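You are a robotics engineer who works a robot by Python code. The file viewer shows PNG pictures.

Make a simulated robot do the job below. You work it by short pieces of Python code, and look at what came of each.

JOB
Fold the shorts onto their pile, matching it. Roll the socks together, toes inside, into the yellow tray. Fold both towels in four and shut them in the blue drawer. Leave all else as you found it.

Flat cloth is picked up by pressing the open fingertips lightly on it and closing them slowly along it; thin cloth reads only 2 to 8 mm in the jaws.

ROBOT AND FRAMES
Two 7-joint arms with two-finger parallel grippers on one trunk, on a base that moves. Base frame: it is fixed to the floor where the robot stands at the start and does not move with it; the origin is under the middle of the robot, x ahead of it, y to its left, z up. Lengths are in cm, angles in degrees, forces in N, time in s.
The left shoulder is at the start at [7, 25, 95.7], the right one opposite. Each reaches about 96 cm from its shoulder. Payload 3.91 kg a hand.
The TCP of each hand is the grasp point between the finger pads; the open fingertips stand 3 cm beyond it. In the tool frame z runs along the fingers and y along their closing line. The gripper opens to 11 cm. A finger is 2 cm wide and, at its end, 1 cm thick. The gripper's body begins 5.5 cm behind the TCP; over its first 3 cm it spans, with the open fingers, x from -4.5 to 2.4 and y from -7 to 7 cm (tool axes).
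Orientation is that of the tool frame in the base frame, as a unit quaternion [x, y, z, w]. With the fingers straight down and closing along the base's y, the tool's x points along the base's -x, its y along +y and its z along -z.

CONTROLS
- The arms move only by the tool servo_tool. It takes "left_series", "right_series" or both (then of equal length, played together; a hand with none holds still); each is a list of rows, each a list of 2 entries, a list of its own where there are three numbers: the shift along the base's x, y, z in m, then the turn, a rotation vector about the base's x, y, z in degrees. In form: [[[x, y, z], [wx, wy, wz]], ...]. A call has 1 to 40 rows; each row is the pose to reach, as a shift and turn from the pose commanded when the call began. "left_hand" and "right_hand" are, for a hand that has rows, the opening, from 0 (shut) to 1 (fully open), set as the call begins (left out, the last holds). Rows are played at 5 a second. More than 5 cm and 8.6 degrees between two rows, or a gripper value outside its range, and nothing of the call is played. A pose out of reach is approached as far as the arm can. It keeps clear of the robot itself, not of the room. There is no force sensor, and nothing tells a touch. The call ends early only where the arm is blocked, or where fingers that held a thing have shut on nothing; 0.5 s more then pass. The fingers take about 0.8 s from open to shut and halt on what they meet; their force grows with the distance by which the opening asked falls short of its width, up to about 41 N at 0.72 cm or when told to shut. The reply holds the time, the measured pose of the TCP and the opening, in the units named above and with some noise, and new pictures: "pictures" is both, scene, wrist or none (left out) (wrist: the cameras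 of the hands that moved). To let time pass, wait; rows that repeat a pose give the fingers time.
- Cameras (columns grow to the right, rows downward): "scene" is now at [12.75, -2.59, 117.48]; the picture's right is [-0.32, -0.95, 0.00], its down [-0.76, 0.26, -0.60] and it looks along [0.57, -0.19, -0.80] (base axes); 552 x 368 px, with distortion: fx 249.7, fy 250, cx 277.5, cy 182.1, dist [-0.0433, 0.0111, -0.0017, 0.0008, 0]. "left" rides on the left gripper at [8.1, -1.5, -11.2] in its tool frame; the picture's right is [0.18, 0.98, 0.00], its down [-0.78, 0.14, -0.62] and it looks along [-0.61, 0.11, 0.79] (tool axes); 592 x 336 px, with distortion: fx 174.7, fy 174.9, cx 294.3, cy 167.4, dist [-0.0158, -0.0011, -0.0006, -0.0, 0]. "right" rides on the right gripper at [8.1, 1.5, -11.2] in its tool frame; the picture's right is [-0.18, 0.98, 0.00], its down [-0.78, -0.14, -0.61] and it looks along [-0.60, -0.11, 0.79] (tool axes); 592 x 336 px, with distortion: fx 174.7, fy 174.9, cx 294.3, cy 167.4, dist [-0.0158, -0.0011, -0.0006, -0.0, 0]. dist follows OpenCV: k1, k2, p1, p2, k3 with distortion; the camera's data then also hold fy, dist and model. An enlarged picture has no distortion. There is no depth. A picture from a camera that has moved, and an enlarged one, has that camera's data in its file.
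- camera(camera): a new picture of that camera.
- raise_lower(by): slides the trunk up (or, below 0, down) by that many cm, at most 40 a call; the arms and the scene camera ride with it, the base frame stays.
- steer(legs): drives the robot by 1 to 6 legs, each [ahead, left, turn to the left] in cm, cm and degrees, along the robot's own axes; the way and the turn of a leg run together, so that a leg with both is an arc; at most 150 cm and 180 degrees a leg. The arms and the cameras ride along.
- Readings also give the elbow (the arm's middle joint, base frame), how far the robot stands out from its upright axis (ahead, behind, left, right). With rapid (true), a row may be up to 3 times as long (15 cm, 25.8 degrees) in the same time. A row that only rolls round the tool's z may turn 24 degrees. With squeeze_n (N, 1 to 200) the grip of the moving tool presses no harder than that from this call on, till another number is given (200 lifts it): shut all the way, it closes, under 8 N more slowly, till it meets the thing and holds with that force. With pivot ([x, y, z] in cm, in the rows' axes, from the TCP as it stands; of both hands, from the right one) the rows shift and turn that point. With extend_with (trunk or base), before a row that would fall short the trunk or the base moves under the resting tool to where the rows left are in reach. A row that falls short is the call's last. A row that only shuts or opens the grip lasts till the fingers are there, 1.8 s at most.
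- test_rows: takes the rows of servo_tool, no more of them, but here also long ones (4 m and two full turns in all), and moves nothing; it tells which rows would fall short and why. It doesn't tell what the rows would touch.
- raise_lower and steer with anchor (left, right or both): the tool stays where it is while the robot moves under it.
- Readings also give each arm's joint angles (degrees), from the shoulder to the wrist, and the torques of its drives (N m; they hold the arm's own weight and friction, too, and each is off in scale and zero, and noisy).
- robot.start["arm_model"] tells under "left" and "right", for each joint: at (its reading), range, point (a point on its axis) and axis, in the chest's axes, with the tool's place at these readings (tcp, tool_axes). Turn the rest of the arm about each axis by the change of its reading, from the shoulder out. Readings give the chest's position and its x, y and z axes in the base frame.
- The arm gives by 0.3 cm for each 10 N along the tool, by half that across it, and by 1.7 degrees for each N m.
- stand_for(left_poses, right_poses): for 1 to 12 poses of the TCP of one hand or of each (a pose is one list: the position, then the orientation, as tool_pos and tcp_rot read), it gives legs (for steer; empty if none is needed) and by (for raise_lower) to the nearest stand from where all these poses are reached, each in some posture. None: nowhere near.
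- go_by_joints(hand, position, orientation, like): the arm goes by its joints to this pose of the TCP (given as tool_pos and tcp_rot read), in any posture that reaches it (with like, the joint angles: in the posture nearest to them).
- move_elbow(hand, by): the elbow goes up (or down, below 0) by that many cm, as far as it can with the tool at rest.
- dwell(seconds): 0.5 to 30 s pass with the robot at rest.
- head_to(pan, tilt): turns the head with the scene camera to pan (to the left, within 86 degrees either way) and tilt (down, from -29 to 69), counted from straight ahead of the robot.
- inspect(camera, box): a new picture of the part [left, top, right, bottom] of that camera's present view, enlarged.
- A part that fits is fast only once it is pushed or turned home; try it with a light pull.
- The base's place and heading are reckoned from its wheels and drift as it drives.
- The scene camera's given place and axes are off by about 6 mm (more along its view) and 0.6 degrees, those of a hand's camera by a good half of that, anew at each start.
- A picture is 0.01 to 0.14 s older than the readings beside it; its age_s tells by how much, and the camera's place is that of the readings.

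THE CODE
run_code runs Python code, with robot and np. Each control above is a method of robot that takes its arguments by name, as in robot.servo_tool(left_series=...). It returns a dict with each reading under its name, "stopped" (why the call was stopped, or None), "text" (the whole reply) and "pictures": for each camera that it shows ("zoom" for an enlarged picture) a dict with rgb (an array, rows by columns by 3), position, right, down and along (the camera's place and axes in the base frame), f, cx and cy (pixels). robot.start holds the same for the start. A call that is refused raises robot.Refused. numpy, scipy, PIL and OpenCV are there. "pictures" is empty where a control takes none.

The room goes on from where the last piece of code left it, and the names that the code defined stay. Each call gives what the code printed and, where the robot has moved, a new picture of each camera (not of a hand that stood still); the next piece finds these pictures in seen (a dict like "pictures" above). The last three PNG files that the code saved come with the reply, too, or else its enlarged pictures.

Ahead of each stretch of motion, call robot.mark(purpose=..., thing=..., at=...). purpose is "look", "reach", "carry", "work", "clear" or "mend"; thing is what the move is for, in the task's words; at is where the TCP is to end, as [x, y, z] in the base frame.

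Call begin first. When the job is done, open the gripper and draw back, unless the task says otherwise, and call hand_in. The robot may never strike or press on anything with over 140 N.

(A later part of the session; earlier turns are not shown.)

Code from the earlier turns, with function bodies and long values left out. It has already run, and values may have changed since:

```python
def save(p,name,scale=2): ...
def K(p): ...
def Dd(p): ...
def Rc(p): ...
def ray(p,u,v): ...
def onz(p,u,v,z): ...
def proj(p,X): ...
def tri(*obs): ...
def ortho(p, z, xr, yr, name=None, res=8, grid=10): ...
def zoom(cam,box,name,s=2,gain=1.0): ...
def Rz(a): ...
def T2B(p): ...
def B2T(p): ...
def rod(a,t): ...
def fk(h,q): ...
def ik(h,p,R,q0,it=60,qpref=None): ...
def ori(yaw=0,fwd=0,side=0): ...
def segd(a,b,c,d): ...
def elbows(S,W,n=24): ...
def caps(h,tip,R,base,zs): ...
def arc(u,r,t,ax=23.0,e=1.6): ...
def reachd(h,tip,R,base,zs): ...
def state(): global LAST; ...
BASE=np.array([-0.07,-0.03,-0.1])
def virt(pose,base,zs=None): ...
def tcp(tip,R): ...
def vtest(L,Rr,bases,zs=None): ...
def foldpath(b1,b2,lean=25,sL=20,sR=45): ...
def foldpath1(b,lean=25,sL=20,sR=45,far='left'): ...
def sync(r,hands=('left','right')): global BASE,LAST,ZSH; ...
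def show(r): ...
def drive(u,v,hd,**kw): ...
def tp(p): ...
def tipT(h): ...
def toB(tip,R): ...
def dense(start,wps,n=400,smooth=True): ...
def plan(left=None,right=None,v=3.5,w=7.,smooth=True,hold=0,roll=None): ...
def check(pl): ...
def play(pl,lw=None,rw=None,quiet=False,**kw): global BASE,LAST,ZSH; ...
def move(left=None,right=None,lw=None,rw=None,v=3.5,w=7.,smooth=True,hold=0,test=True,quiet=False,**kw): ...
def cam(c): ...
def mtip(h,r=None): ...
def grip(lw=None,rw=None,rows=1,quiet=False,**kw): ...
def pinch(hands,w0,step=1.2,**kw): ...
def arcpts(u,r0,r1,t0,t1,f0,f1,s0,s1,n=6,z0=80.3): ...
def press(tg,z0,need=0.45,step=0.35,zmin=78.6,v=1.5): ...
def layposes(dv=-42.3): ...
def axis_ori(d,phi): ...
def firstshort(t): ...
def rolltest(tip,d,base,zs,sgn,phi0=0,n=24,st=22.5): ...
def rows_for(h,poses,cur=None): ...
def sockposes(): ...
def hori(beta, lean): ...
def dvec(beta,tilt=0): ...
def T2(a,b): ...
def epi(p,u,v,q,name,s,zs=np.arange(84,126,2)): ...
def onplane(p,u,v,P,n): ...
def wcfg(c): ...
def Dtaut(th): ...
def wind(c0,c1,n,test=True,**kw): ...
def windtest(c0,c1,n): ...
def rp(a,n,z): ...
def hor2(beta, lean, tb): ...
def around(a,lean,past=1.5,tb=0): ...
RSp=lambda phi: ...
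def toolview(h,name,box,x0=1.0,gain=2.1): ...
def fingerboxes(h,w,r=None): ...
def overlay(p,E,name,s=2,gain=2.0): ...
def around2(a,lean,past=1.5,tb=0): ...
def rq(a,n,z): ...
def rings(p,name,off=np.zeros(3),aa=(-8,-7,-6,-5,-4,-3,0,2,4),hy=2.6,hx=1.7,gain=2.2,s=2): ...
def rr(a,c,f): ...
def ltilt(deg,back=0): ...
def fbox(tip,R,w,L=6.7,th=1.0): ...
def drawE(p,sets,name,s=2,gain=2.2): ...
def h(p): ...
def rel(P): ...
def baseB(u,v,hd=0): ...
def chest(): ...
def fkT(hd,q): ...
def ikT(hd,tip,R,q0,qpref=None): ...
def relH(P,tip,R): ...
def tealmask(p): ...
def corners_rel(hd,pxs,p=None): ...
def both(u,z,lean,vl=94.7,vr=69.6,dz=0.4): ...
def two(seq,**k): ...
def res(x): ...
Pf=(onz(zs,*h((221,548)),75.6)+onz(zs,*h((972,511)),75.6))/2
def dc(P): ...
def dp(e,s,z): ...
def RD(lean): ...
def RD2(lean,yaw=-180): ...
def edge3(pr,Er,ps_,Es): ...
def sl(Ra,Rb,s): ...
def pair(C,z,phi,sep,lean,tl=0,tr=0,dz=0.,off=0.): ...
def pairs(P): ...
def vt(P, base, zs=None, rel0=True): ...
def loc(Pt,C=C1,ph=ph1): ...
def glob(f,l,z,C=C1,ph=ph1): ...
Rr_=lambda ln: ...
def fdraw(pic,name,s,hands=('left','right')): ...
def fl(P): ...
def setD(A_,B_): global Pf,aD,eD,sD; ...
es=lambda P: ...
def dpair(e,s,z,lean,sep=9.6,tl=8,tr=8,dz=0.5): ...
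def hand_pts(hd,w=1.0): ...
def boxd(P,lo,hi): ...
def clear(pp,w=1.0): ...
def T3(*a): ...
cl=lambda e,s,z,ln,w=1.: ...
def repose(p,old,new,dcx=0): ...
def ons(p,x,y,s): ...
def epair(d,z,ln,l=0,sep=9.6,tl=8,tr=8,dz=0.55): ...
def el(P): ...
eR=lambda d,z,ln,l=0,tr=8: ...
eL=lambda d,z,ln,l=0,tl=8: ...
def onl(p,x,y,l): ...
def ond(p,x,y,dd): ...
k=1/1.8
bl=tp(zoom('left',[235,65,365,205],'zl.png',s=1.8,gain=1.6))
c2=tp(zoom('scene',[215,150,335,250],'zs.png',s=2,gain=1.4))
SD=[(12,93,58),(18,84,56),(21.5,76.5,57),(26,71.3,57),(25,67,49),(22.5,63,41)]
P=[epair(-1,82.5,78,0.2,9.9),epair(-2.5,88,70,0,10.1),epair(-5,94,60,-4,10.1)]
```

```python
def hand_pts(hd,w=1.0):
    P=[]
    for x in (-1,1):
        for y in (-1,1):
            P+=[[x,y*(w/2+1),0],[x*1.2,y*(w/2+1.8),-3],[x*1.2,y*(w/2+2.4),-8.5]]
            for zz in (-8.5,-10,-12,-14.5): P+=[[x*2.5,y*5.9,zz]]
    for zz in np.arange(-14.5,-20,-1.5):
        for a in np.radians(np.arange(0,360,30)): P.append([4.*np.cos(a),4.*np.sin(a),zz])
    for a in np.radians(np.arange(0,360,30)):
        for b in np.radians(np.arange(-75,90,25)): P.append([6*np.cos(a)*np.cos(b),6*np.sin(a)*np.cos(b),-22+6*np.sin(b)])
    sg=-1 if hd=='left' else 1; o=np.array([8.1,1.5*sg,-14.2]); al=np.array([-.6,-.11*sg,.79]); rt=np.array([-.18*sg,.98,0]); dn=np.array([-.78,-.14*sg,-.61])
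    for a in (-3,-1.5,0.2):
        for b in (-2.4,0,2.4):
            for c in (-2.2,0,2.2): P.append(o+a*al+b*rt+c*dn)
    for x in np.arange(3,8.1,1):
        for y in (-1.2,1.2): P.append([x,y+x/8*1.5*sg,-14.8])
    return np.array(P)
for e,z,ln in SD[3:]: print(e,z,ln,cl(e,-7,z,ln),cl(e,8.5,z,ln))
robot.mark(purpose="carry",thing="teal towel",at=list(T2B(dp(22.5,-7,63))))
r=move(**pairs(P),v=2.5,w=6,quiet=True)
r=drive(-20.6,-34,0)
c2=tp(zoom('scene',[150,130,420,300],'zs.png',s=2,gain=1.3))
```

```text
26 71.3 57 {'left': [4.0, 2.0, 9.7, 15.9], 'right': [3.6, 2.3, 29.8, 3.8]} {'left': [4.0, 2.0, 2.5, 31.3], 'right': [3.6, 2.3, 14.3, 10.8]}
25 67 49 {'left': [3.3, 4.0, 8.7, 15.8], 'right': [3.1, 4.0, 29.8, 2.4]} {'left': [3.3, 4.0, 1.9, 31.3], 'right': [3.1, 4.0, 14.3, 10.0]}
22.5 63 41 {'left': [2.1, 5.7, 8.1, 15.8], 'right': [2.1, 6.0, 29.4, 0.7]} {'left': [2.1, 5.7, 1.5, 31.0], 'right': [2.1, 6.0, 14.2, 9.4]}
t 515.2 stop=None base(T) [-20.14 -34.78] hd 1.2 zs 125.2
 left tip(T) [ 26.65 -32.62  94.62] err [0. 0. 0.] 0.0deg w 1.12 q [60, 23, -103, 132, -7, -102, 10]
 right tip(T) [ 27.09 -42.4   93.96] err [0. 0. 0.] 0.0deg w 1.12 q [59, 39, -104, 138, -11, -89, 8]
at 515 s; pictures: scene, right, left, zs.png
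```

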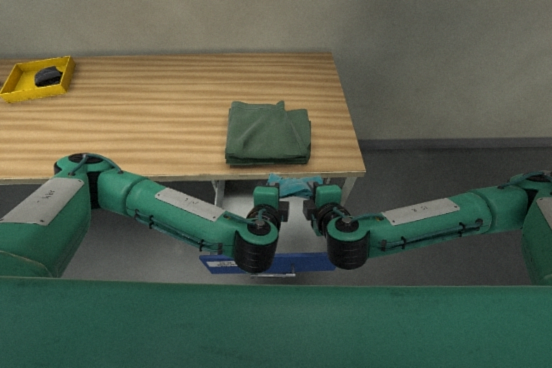

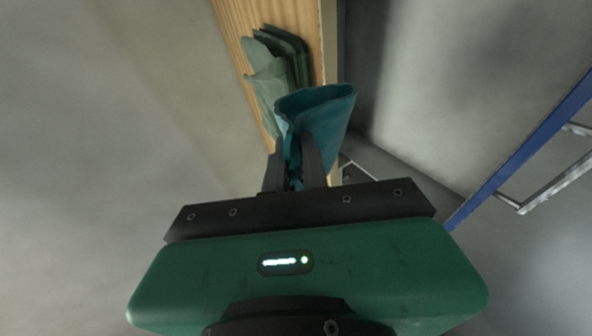

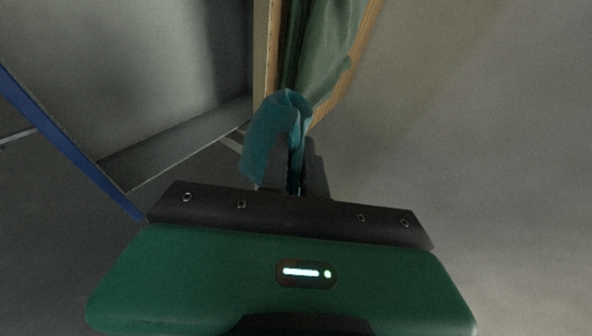

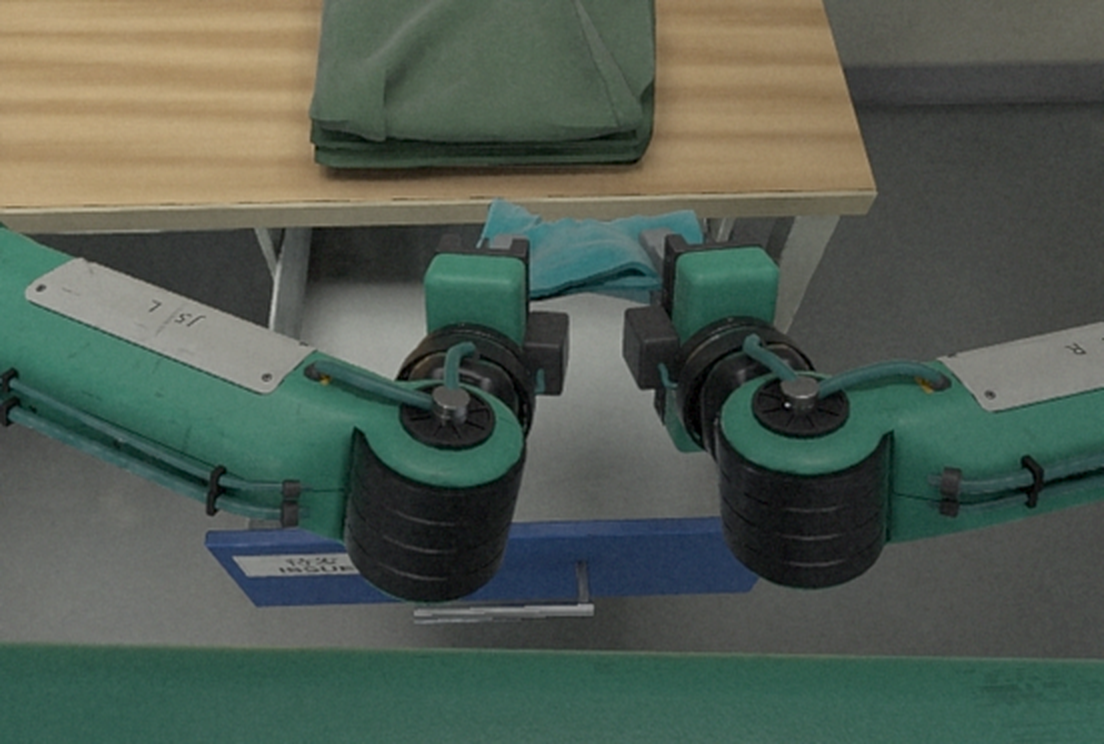

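```python
A_=onz(c2,205/2,543/2,75.7); E1,E2=onz(c2,0,210/2,79.6),onz(c2,875/2,191/2,79.6); M_=onz(c2,600/2,533/2,75.7)
sd=(E1-E2)/np.linalg.norm(E1-E2); print(A_,M_,E1,E2,np.degrees(np.arctan2(-sd[0],sd[1])))
a_=np.radians(np.degrees(np.arctan2(-sd[0],sd[1]))+0.2); sd=np.array([-np.sin(a_),np.cos(a_),0]); setD(A_,A_-41.9*sd)
print(Pf,aD,es(M_),es(E1),es(E2),es(onz(c2,415/2,612/2,69.25)),es(onz(c2,594/2,606/2,69.25)))
bl=tp(zoom('left',[205,65,365,205],'zl.png',s=1.6,gain=1.7)); ar=tp(zoom('right',[235,65,395,205],'zr.png',s=1.6,gain=1.6))
print(es(mtip('left')),es(mtip('right')))
```

```text
[ 13.71 -11.65  75.7 ] [ 14.98 -39.65  75.7 ] [39.43  9.31 79.6 ] [ 42.78 -62.9   79.6 ] 2.6567714259426776
[ 14.75 -32.57  75.7 ] 2.856771425942678 [-0.13 -7.08 75.7 ] [26.74 40.6  79.6 ] [ 26.49 -31.69  79.6 ] [-3.62  6.56 69.25] [-3.59 -6.79 69.25]
[11.88 -0.64 94.62] [ 11.84 -10.43  93.96]
at 515 s; pictures: zl.png, zr.png
```

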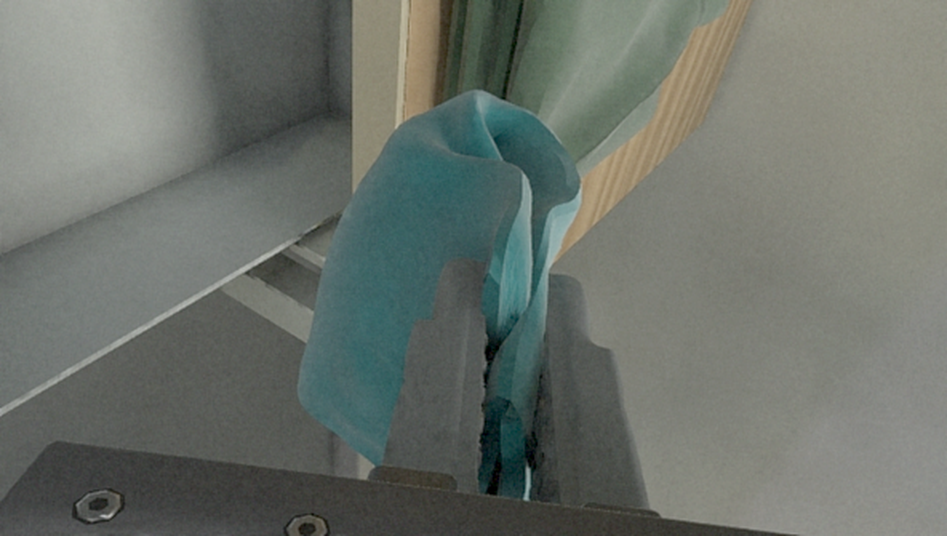

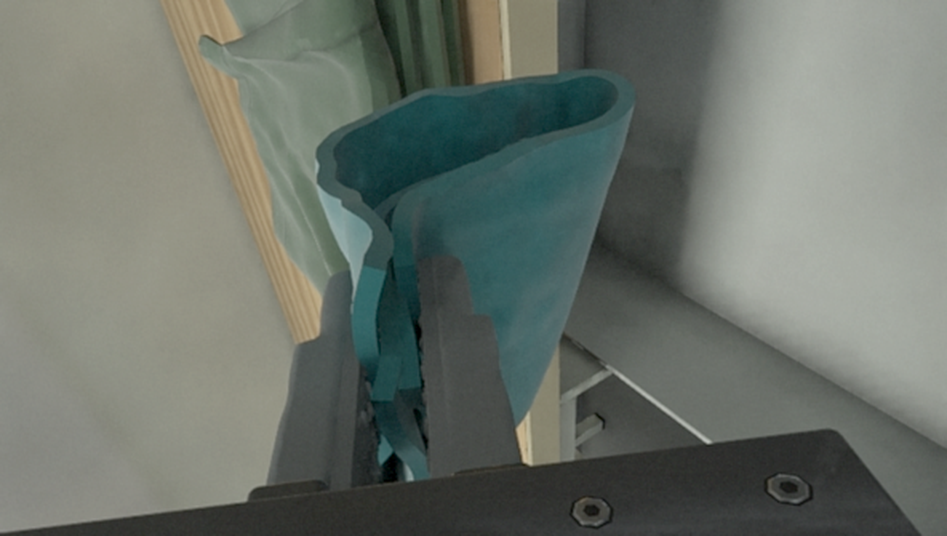

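```python
k=1/1.6
print('right end',es(T3((ar,625*k,88*k),(bl,300*k,400*k))),'left end',es(ons(bl,477*k,92*k,1.6)),es(ons(bl,400*k,128*k,0.5)))
SD=[(15,88,58),(19,80,58),(22.5,74.5,58),(26.3,71.0,58)]
sT=-6.5
for e,z,ln in SD: print(e,z,ln,cl(e,sT,z,ln))
r=move(**pairs([dpair(e,sT,z,ln,9.9,dz=0.6) for e,z,ln in SD]),v=2.4,w=5)
bl=tp(zoom('left',[205,65,365,205],'zl.png',s=1.6,gain=1.9)); ar=tp(zoom('right',[235,65,395,205],'zr.png',s=1.6,gain=1.8))
```

```text
right end [ 13.32 -12.11  85.43] left end [16.76  1.6  90.15] [15.08  0.5  88.77]
15 88 58 {'left': [12.4, 14.5, 22.9, 23.8], 'right': [11.9, 14.2, 33.9, 17.5]}
19 80 58 {'left': [7.2, 7.1, 15.6, 18.9], 'right': [6.8, 7.0, 30.8, 10.0]}
22.5 74.5 58 {'left': [5.0, 3.4, 11.2, 16.9], 'right': [4.5, 3.4, 29.6, 5.6]}
26.3 71.0 58 {'left': [3.7, 2.0, 9.0, 16.3], 'right': [3.4, 2.3, 29.3, 3.6]}
t 518.8 stop=None base(T) [-20.14 -34.78] hd 1.2 zs 125.2
 left tip(T) [ 41.05 -32.74  71.59] err [-0.05  0.07 -0.02] 0.2deg w 1.12 q [52, 18, -107, 86, -15, -66, 22]
 right tip(T) [ 41.61 -42.62  71.1 ] err [0.02 0.07 0.1 ] 0.3deg w 1.12 q [51, 30, -106, 91, -20, -56, 22]
at 519 s; pictures: scene, right, left, zl.png, zr.png
```

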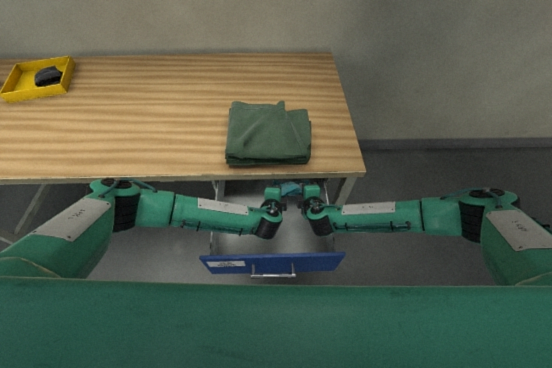

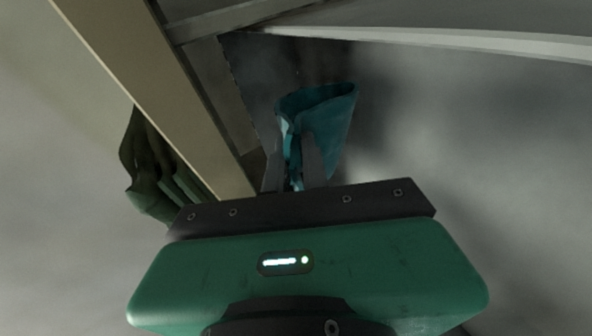

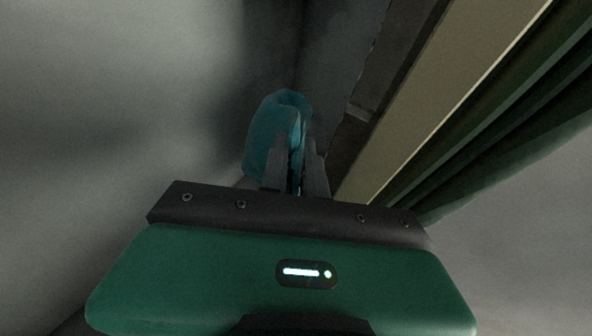

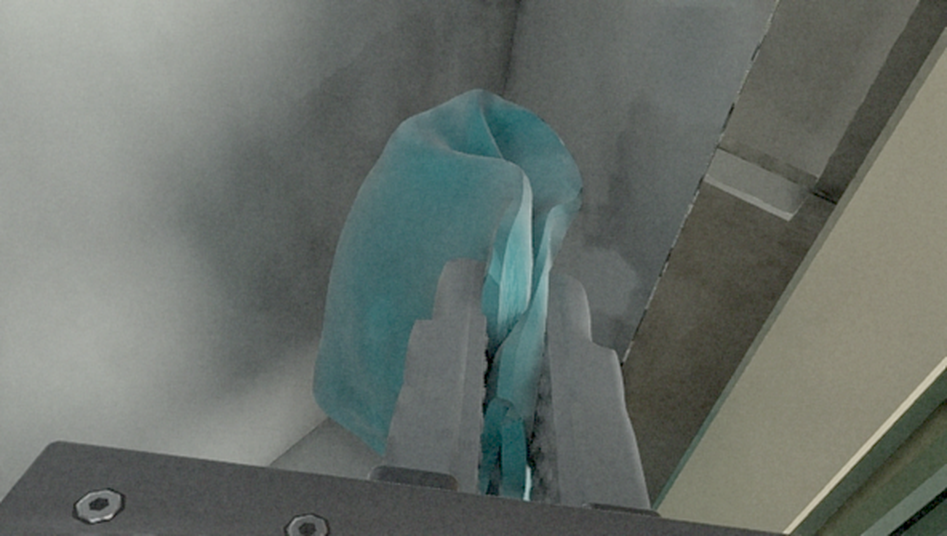

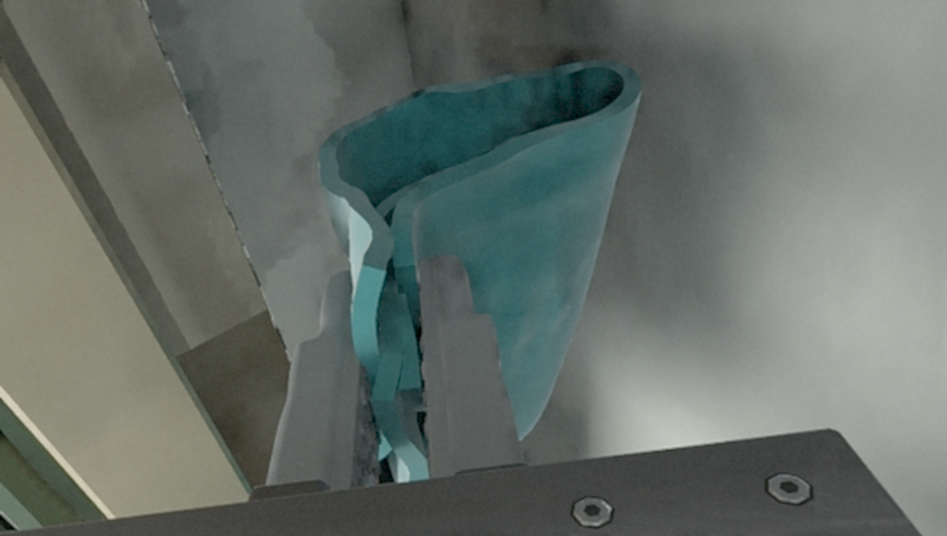

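```python
SD=[(28.2,69.7,58),(26.3,68.4,50),(23,66.6,41)]
for e,z,ln in SD+[(20.8,63.8,37),(19.8,62.8,35)]: print(e,z,ln,cl(e,sT,z,ln))
r=move(**pairs([dpair(e,sT,z,ln,9.9,dz=0.6) for e,z,ln in SD]),v=1.3,w=4,smooth=0.25)
bl=tp(zoom('left',[205,65,365,205],'zl.png',s=1.6,gain=1.9)); ar=tp(zoom('right',[235,65,395,205],'zr.png',s=1.6,gain=1.8))
```

```text
28.2 69.7 58 {'left': [4.0, 2.2, 8.5, 16.3], 'right': [3.7, 2.3, 29.3, 2.6]}
26.3 68.4 50 {'left': [4.8, 2.9, 8.7, 16.3], 'right': [4.6, 2.9, 29.3, 2.8]}
23 66.6 41 {'left': [4.5, 4.6, 8.8, 16.3], 'right': [4.1, 4.6, 29.3, 2.7]}
20.8 63.8 37 {'left': [2.5, 6.4, 8.1, 16.3], 'right': [2.1, 6.5, 29.2, 1.5]}
19.8 62.8 35 {'left': [2.0, 7.3, 7.9, 16.3], 'right': [1.5, 7.5, 29.0, 0.9]}
t 521.4 stop=None base(T) [-20.14 -34.78] hd 1.2 zs 125.1
 left tip(T) [ 37.76 -32.95  67.17] err [-0.04  0.03 -0.03] 0.1deg w 1.08 q [52, 18, -106, 86, 5, -59, 15]
 right tip(T) [ 38.34 -42.75  66.72] err [0.04 0.1  0.11] 0.3deg w 1.00 q [54, 29, -108, 91, 1, -51, 14]
at 522 s; pictures: scene, right, left, zl.png, zr.png
```

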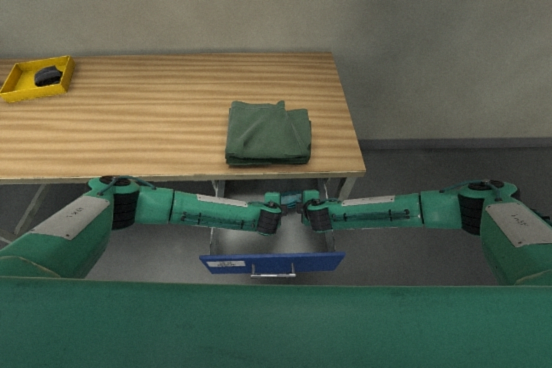

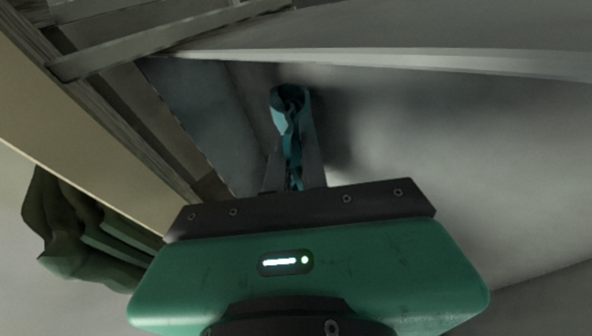

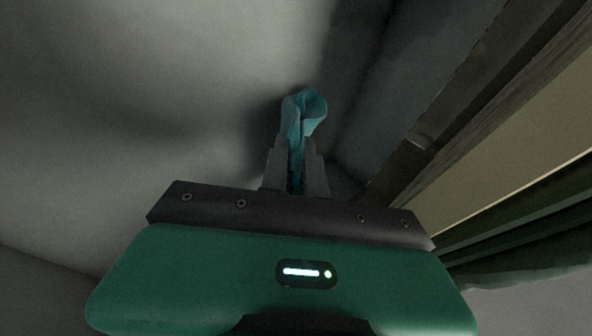

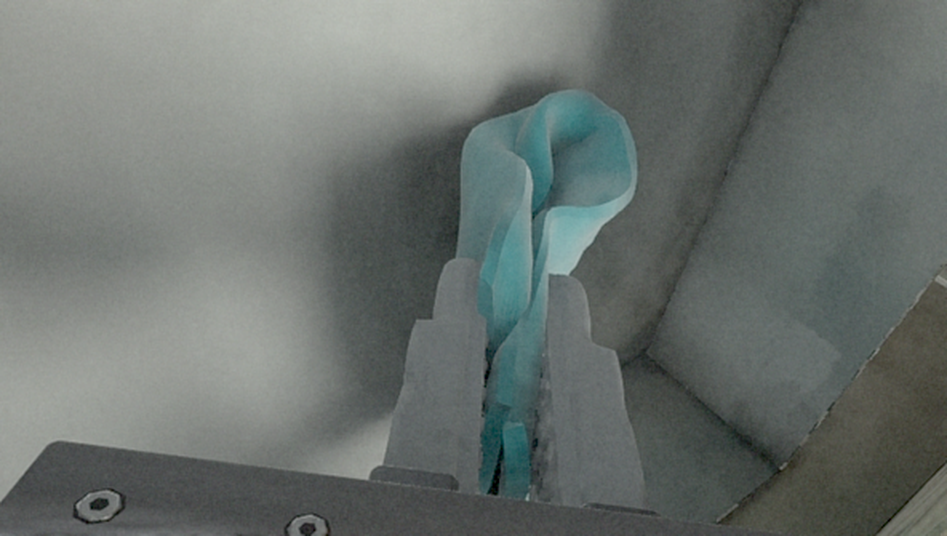

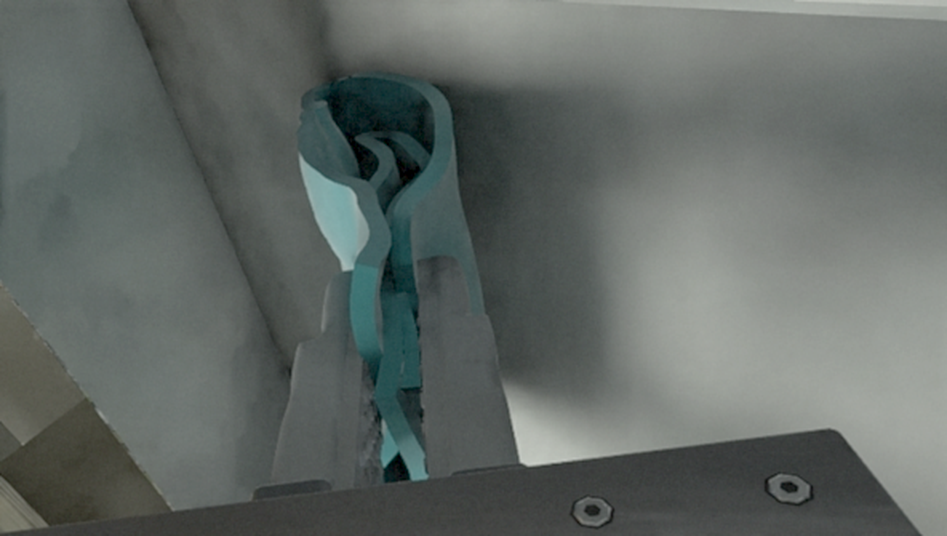

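```python
DP=lambda e,z,ln,s=None,sep=9.9: dpair(e,sT if s is None else s,z,ln,sep,dz=0.6)
for e,z,ln in [(20.3,63.2,36),(17.2,67.3,36),(15.5,71.5,31),(15,84,20)]: print(e,z,ln,cl(e,sT,z,ln,3.2))
r=move(**pairs([DP(21,64.4,38),DP(20.3,63.2,36)]),v=1.3,w=4,quiet=True)
robot.mark(purpose="clear",thing="teal towel",at=list(T2B(dp(15,sT,84))))
r=grip(lw=3.2,rw=3.2,squeeze_n=200,quiet=True)
r=move(**pairs([DP(17.2,67.3,36),DP(15.5,71.5,31)]),v=1.6,w=4)
bl=tp(zoom('left',[185,45,405,205],'zl.png',s=1.8,gain=1.9)); ar=tp(zoom('right',[185,45,405,205],'zr.png',s=1.8,gain=1.8))
```

```text
20.3 63.2 36 {'left': [2.2, 6.9, 8.0, 16.3], 'right': [1.7, 7.1, 29.1, 1.1]}
17.2 67.3 36 {'left': [2.2, 9.4, 9.7, 16.3], 'right': [2.2, 9.6, 29.3, 4.1]}
15.5 71.5 31 {'left': [4.0, 9.4, 13.5, 16.6], 'right': [3.8, 9.6, 29.6, 6.7]}
15 84 20 {'left': [13.4, 10.8, 24.0, 21.4], 'right': [13.1, 10.5, 32.3, 14.5]}
t 526.7 stop=None base(T) [-20.14 -34.78] hd 1.2 zs 125.1
 left tip(T) [ 30.29 -33.29  72.01] err [-0.02  0.06 -0.09] 0.1deg w 3.20 q [55, 22, -106, 102, 17, -69, 12]
 right tip(T) [ 30.77 -43.15  71.62] err [-0.03  0.07  0.11] 0.3deg w 3.20 q [58, 34, -109, 108, 15, -59, 9]
at 527 s; pictures: scene, right, left, zl.png, zr.png
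```

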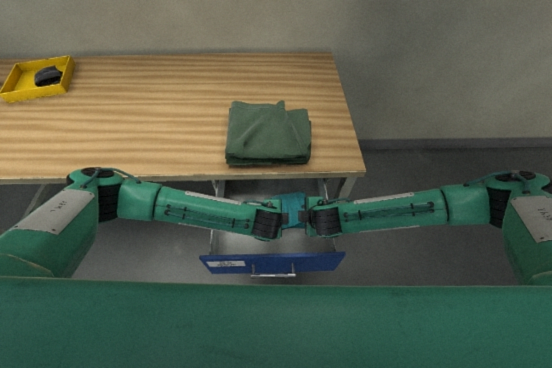

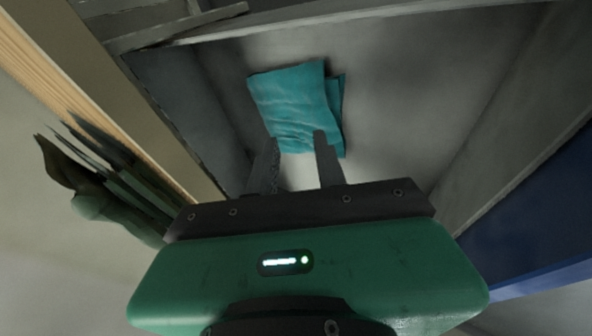

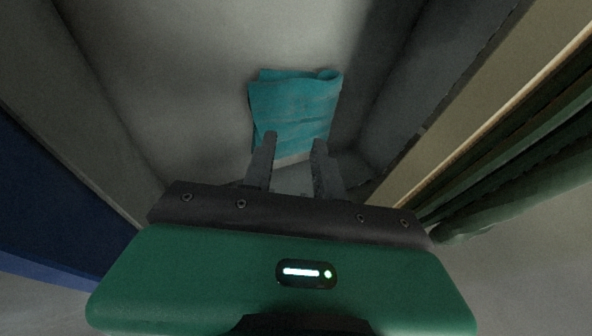

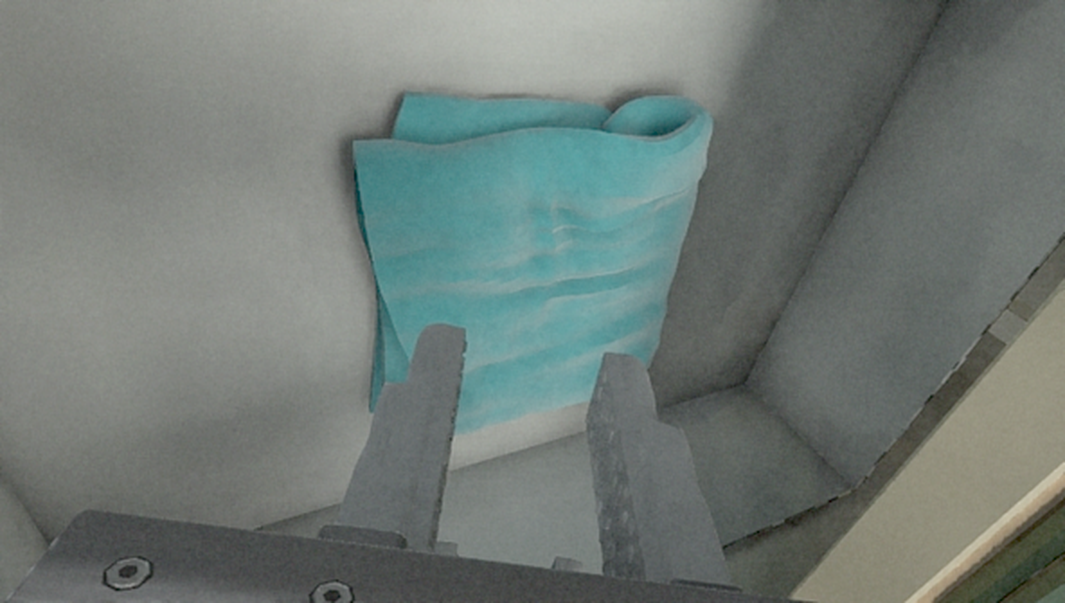

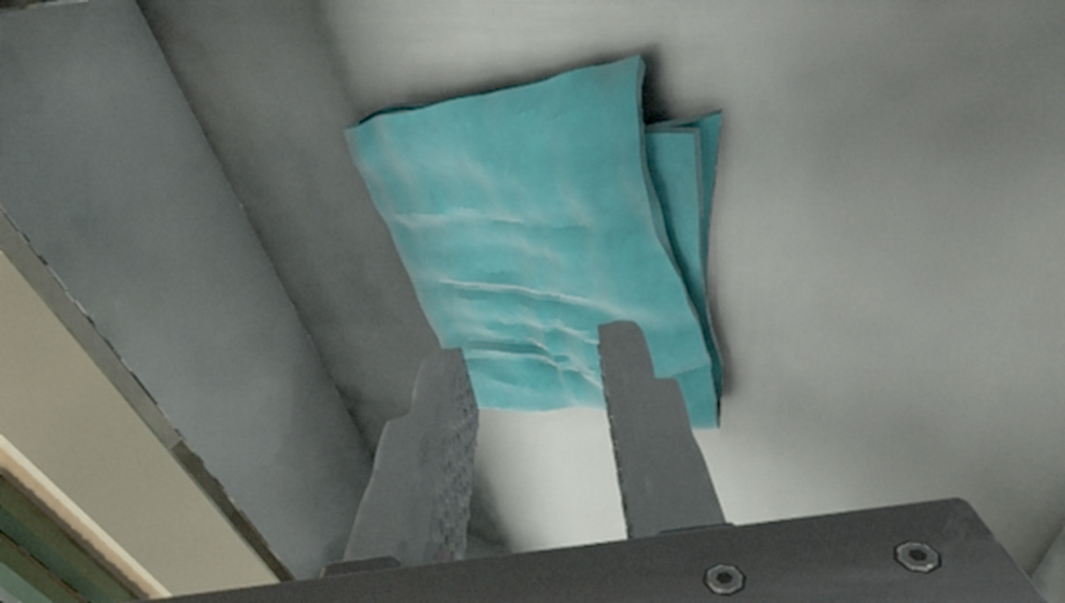

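```python
b=B2T([*BASE[:2],0])
LW=(np.array([b[0]+52,b[1]+22,102]),ori(-90,8,0)); RW=(np.array([b[0]+48,b[1]-22,102]),ori(90,8,0))
m1=DP(15.5,84,22,sep=13)
r=move(left=[m1[0],LW],right=[m1[1],RW],lw=3.8,rw=3.8,v=4,w=8)
c2=tp(zoom('scene',[235,175,345,255],'zs.png',s=2,gain=1.7)); ps=cam('scene')
```

```text
t 529.4 stop=None base(T) [-20.14 -34.78] hd 1.2 zs 125.2
 left tip(T) [ 31.89 -12.64 101.97] err [ 0.03  0.14 -0.03] 0.3deg w 3.80 q [86, 51, -88, 120, 80, -87, -22]
 right tip(T) [ 27.85 -56.62 102.11] err [-0.01  0.14  0.11] 0.3deg w 3.80 q [95, 56, -98, 129, 82, -83, -16]
at 529 s; pictures: scene, right, left, zs.png
```

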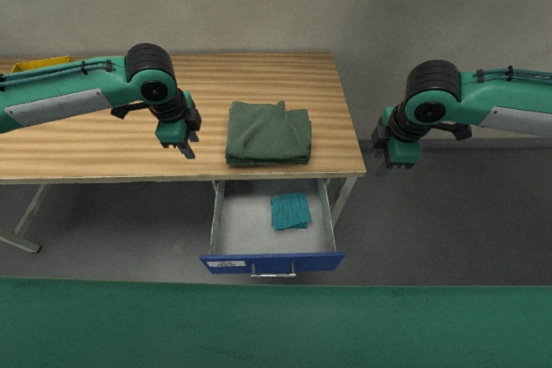

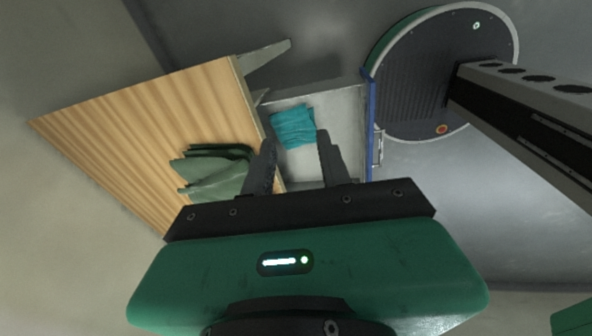

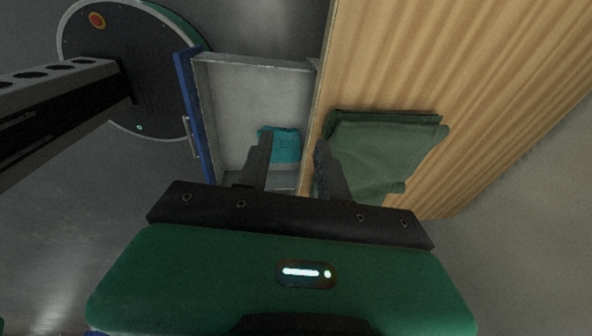

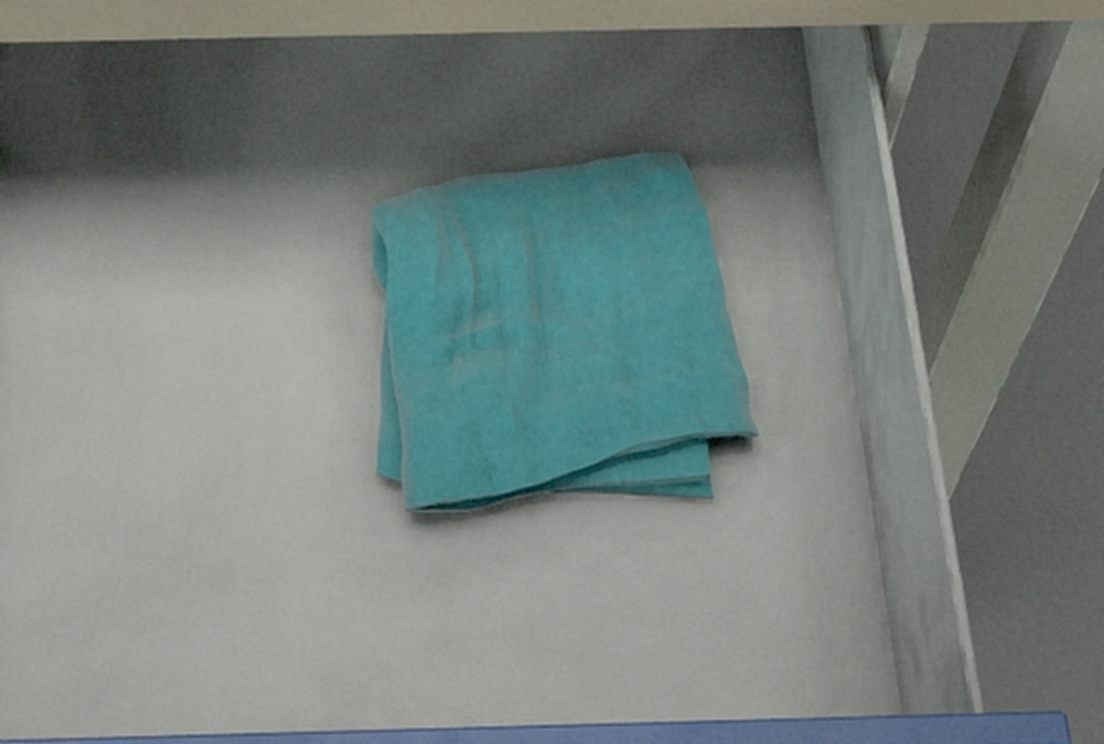

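```python
print([es(onz(c2,x/2,y/2,z)) for x,y,z in [(373,208,62),(680,152,61.3),(757,434,61.3),(712,497,60.3),(408,510,61.3),(377,473,60.3)]])
robot.mark(purpose="reach",thing="red towel",at=list(T2B([76,105,90])))
r=drive(6,90,0)
ps=cam('scene'); ortho(ps,80,(35,115),(55,125),'o.png',res=12,grid=5)
```

```text
[array([27.48,  0.44, 62.  ]), array([ 30.3, -12.9,  61.3]), array([ 16.95, -14.82,  61.3 ]), array([ 14.73, -12.9 ,  60.3 ]), array([14.11, -0.74, 61.3 ]), array([16.15,  0.47, 60.3 ])]
t 536.0 stop=None base(T) [ 7.22 91.4 ] hd 0.7 zs 125.2
 left tip(T) [ 59.05 113.06 102.  ] err [0. 0. 0.] 0.0deg w 3.80 q [86, 51, -88, 120, 80, -87, -22]
 right tip(T) [ 54.57  69.12 102.1 ] err [0. 0. 0.] 0.0deg w 3.80 q [95, 56, -98, 129, 82, -83, -16]
at 536 s; pictures: scene, right, left, o.png
```

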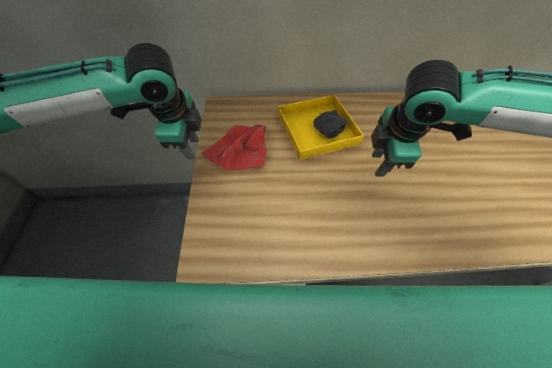

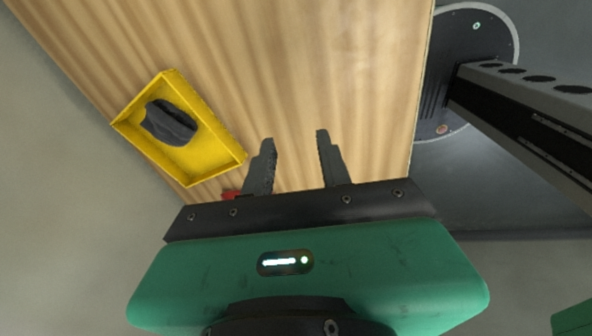

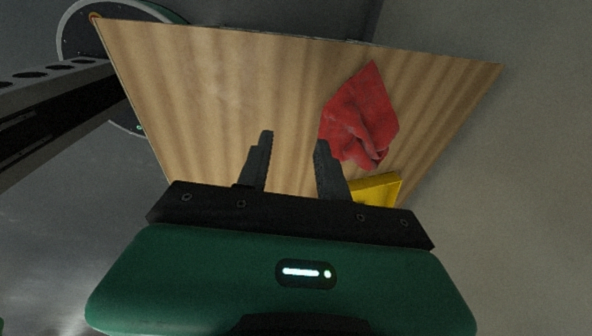

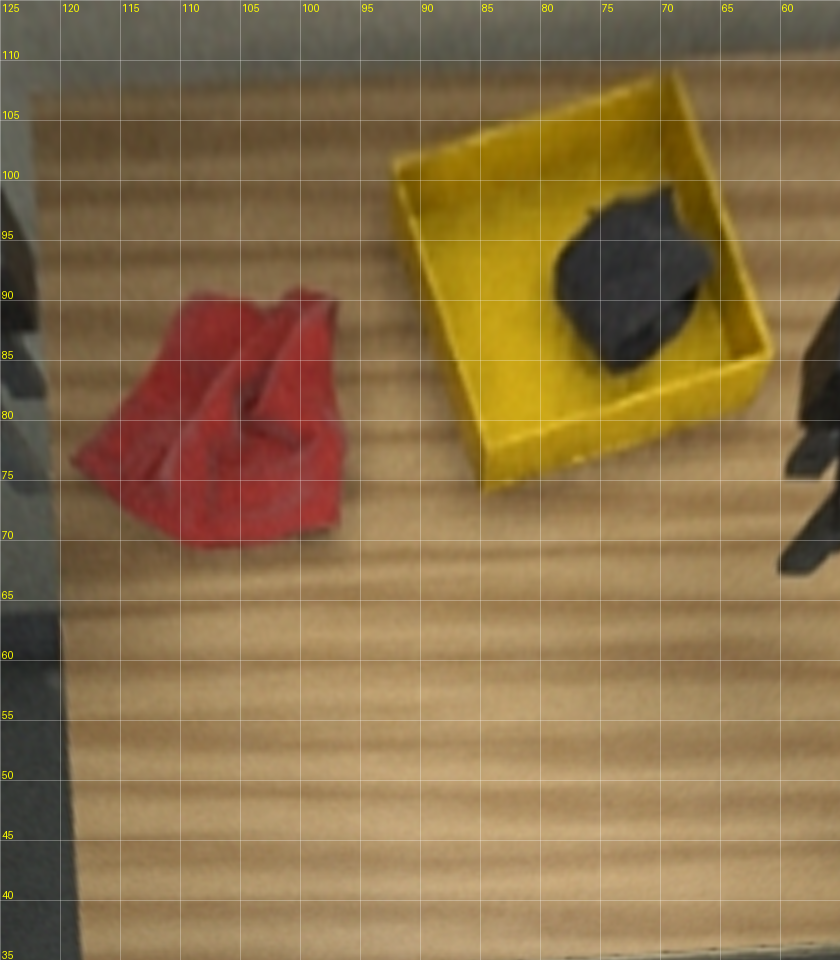

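```python
c2=tp(zoom('scene',[192,115,282,178],'zs.png',s=2,gain=1.7)); bl=tp(zoom('left',[300,50,420,180],'zl.png',s=2.4,gain=2.0))
```

```text
at 536 s; pictures: zs.png, zl.png
```

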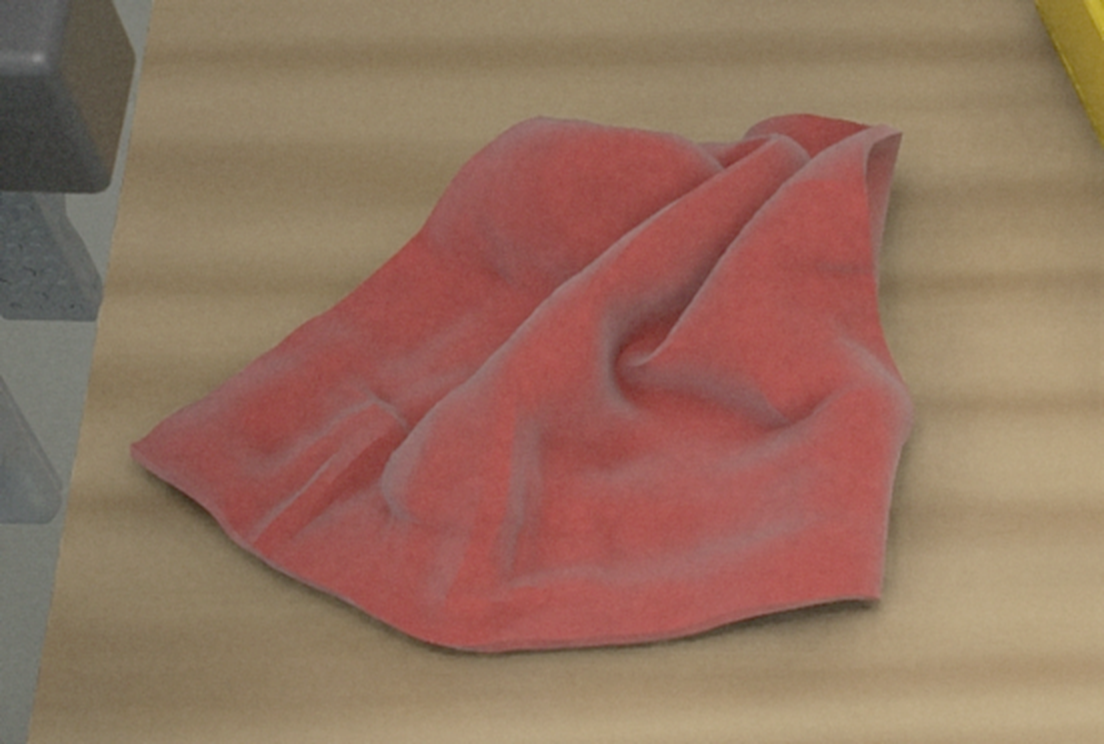

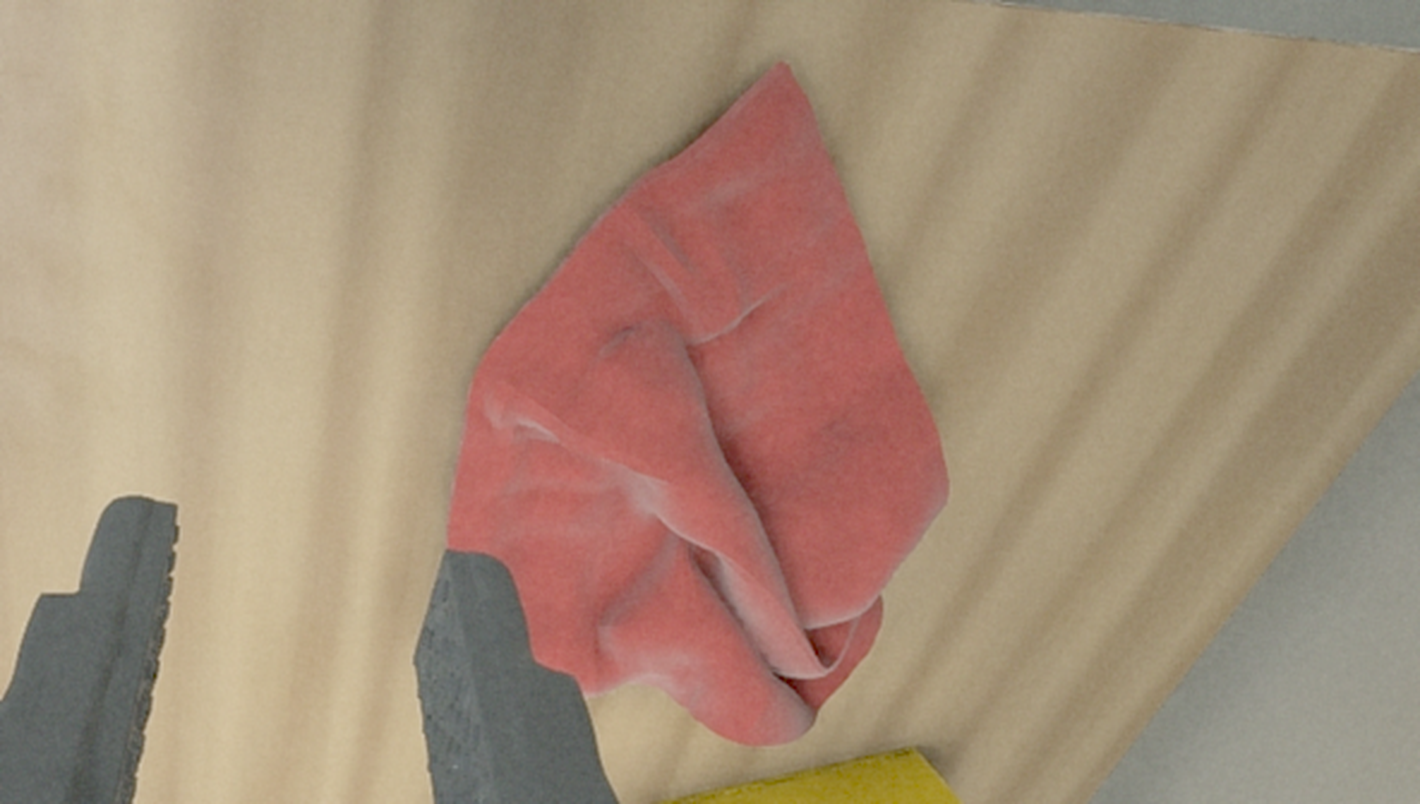

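```python
c3=tp(zoom('scene',[236,145,276,175],'z1.png',s=2,gain=1.8)); c4=tp(zoom('scene',[198,143,242,174],'z2.png',s=2,gain=1.8)); c5=tp(zoom('scene',[240,118,276,146],'z3.png',s=2,gain=1.8))
pts=[(132,447),(235,535),(330,592),(440,645),(490,651),(690,636),(880,598)]
Pw=np.array([onz(c2,x/2,y/2,80.2) for x,y in pts]); print(np.round(Pw,1),np.linalg.norm(np.diff(Pw,axis=0),axis=1).sum())
print('A',T3((c2,132/2,447/2),(bl,785/2.4,62/2.4)))
```

```text
[[ 76.3 118.9  80.2]
 [ 73.  115.3  80.2]
 [ 71.  112.2  80.2]
 [ 69.1 108.9  80.2]
 [ 68.9 107.4  80.2]
 [ 69.5 101.8  80.2]
 [ 70.9  96.5  80.2]] 24.941289273115316
A [ 77.18 119.49  78.84]
at 536 s; pictures: z1.png, z2.png, z3.png
```

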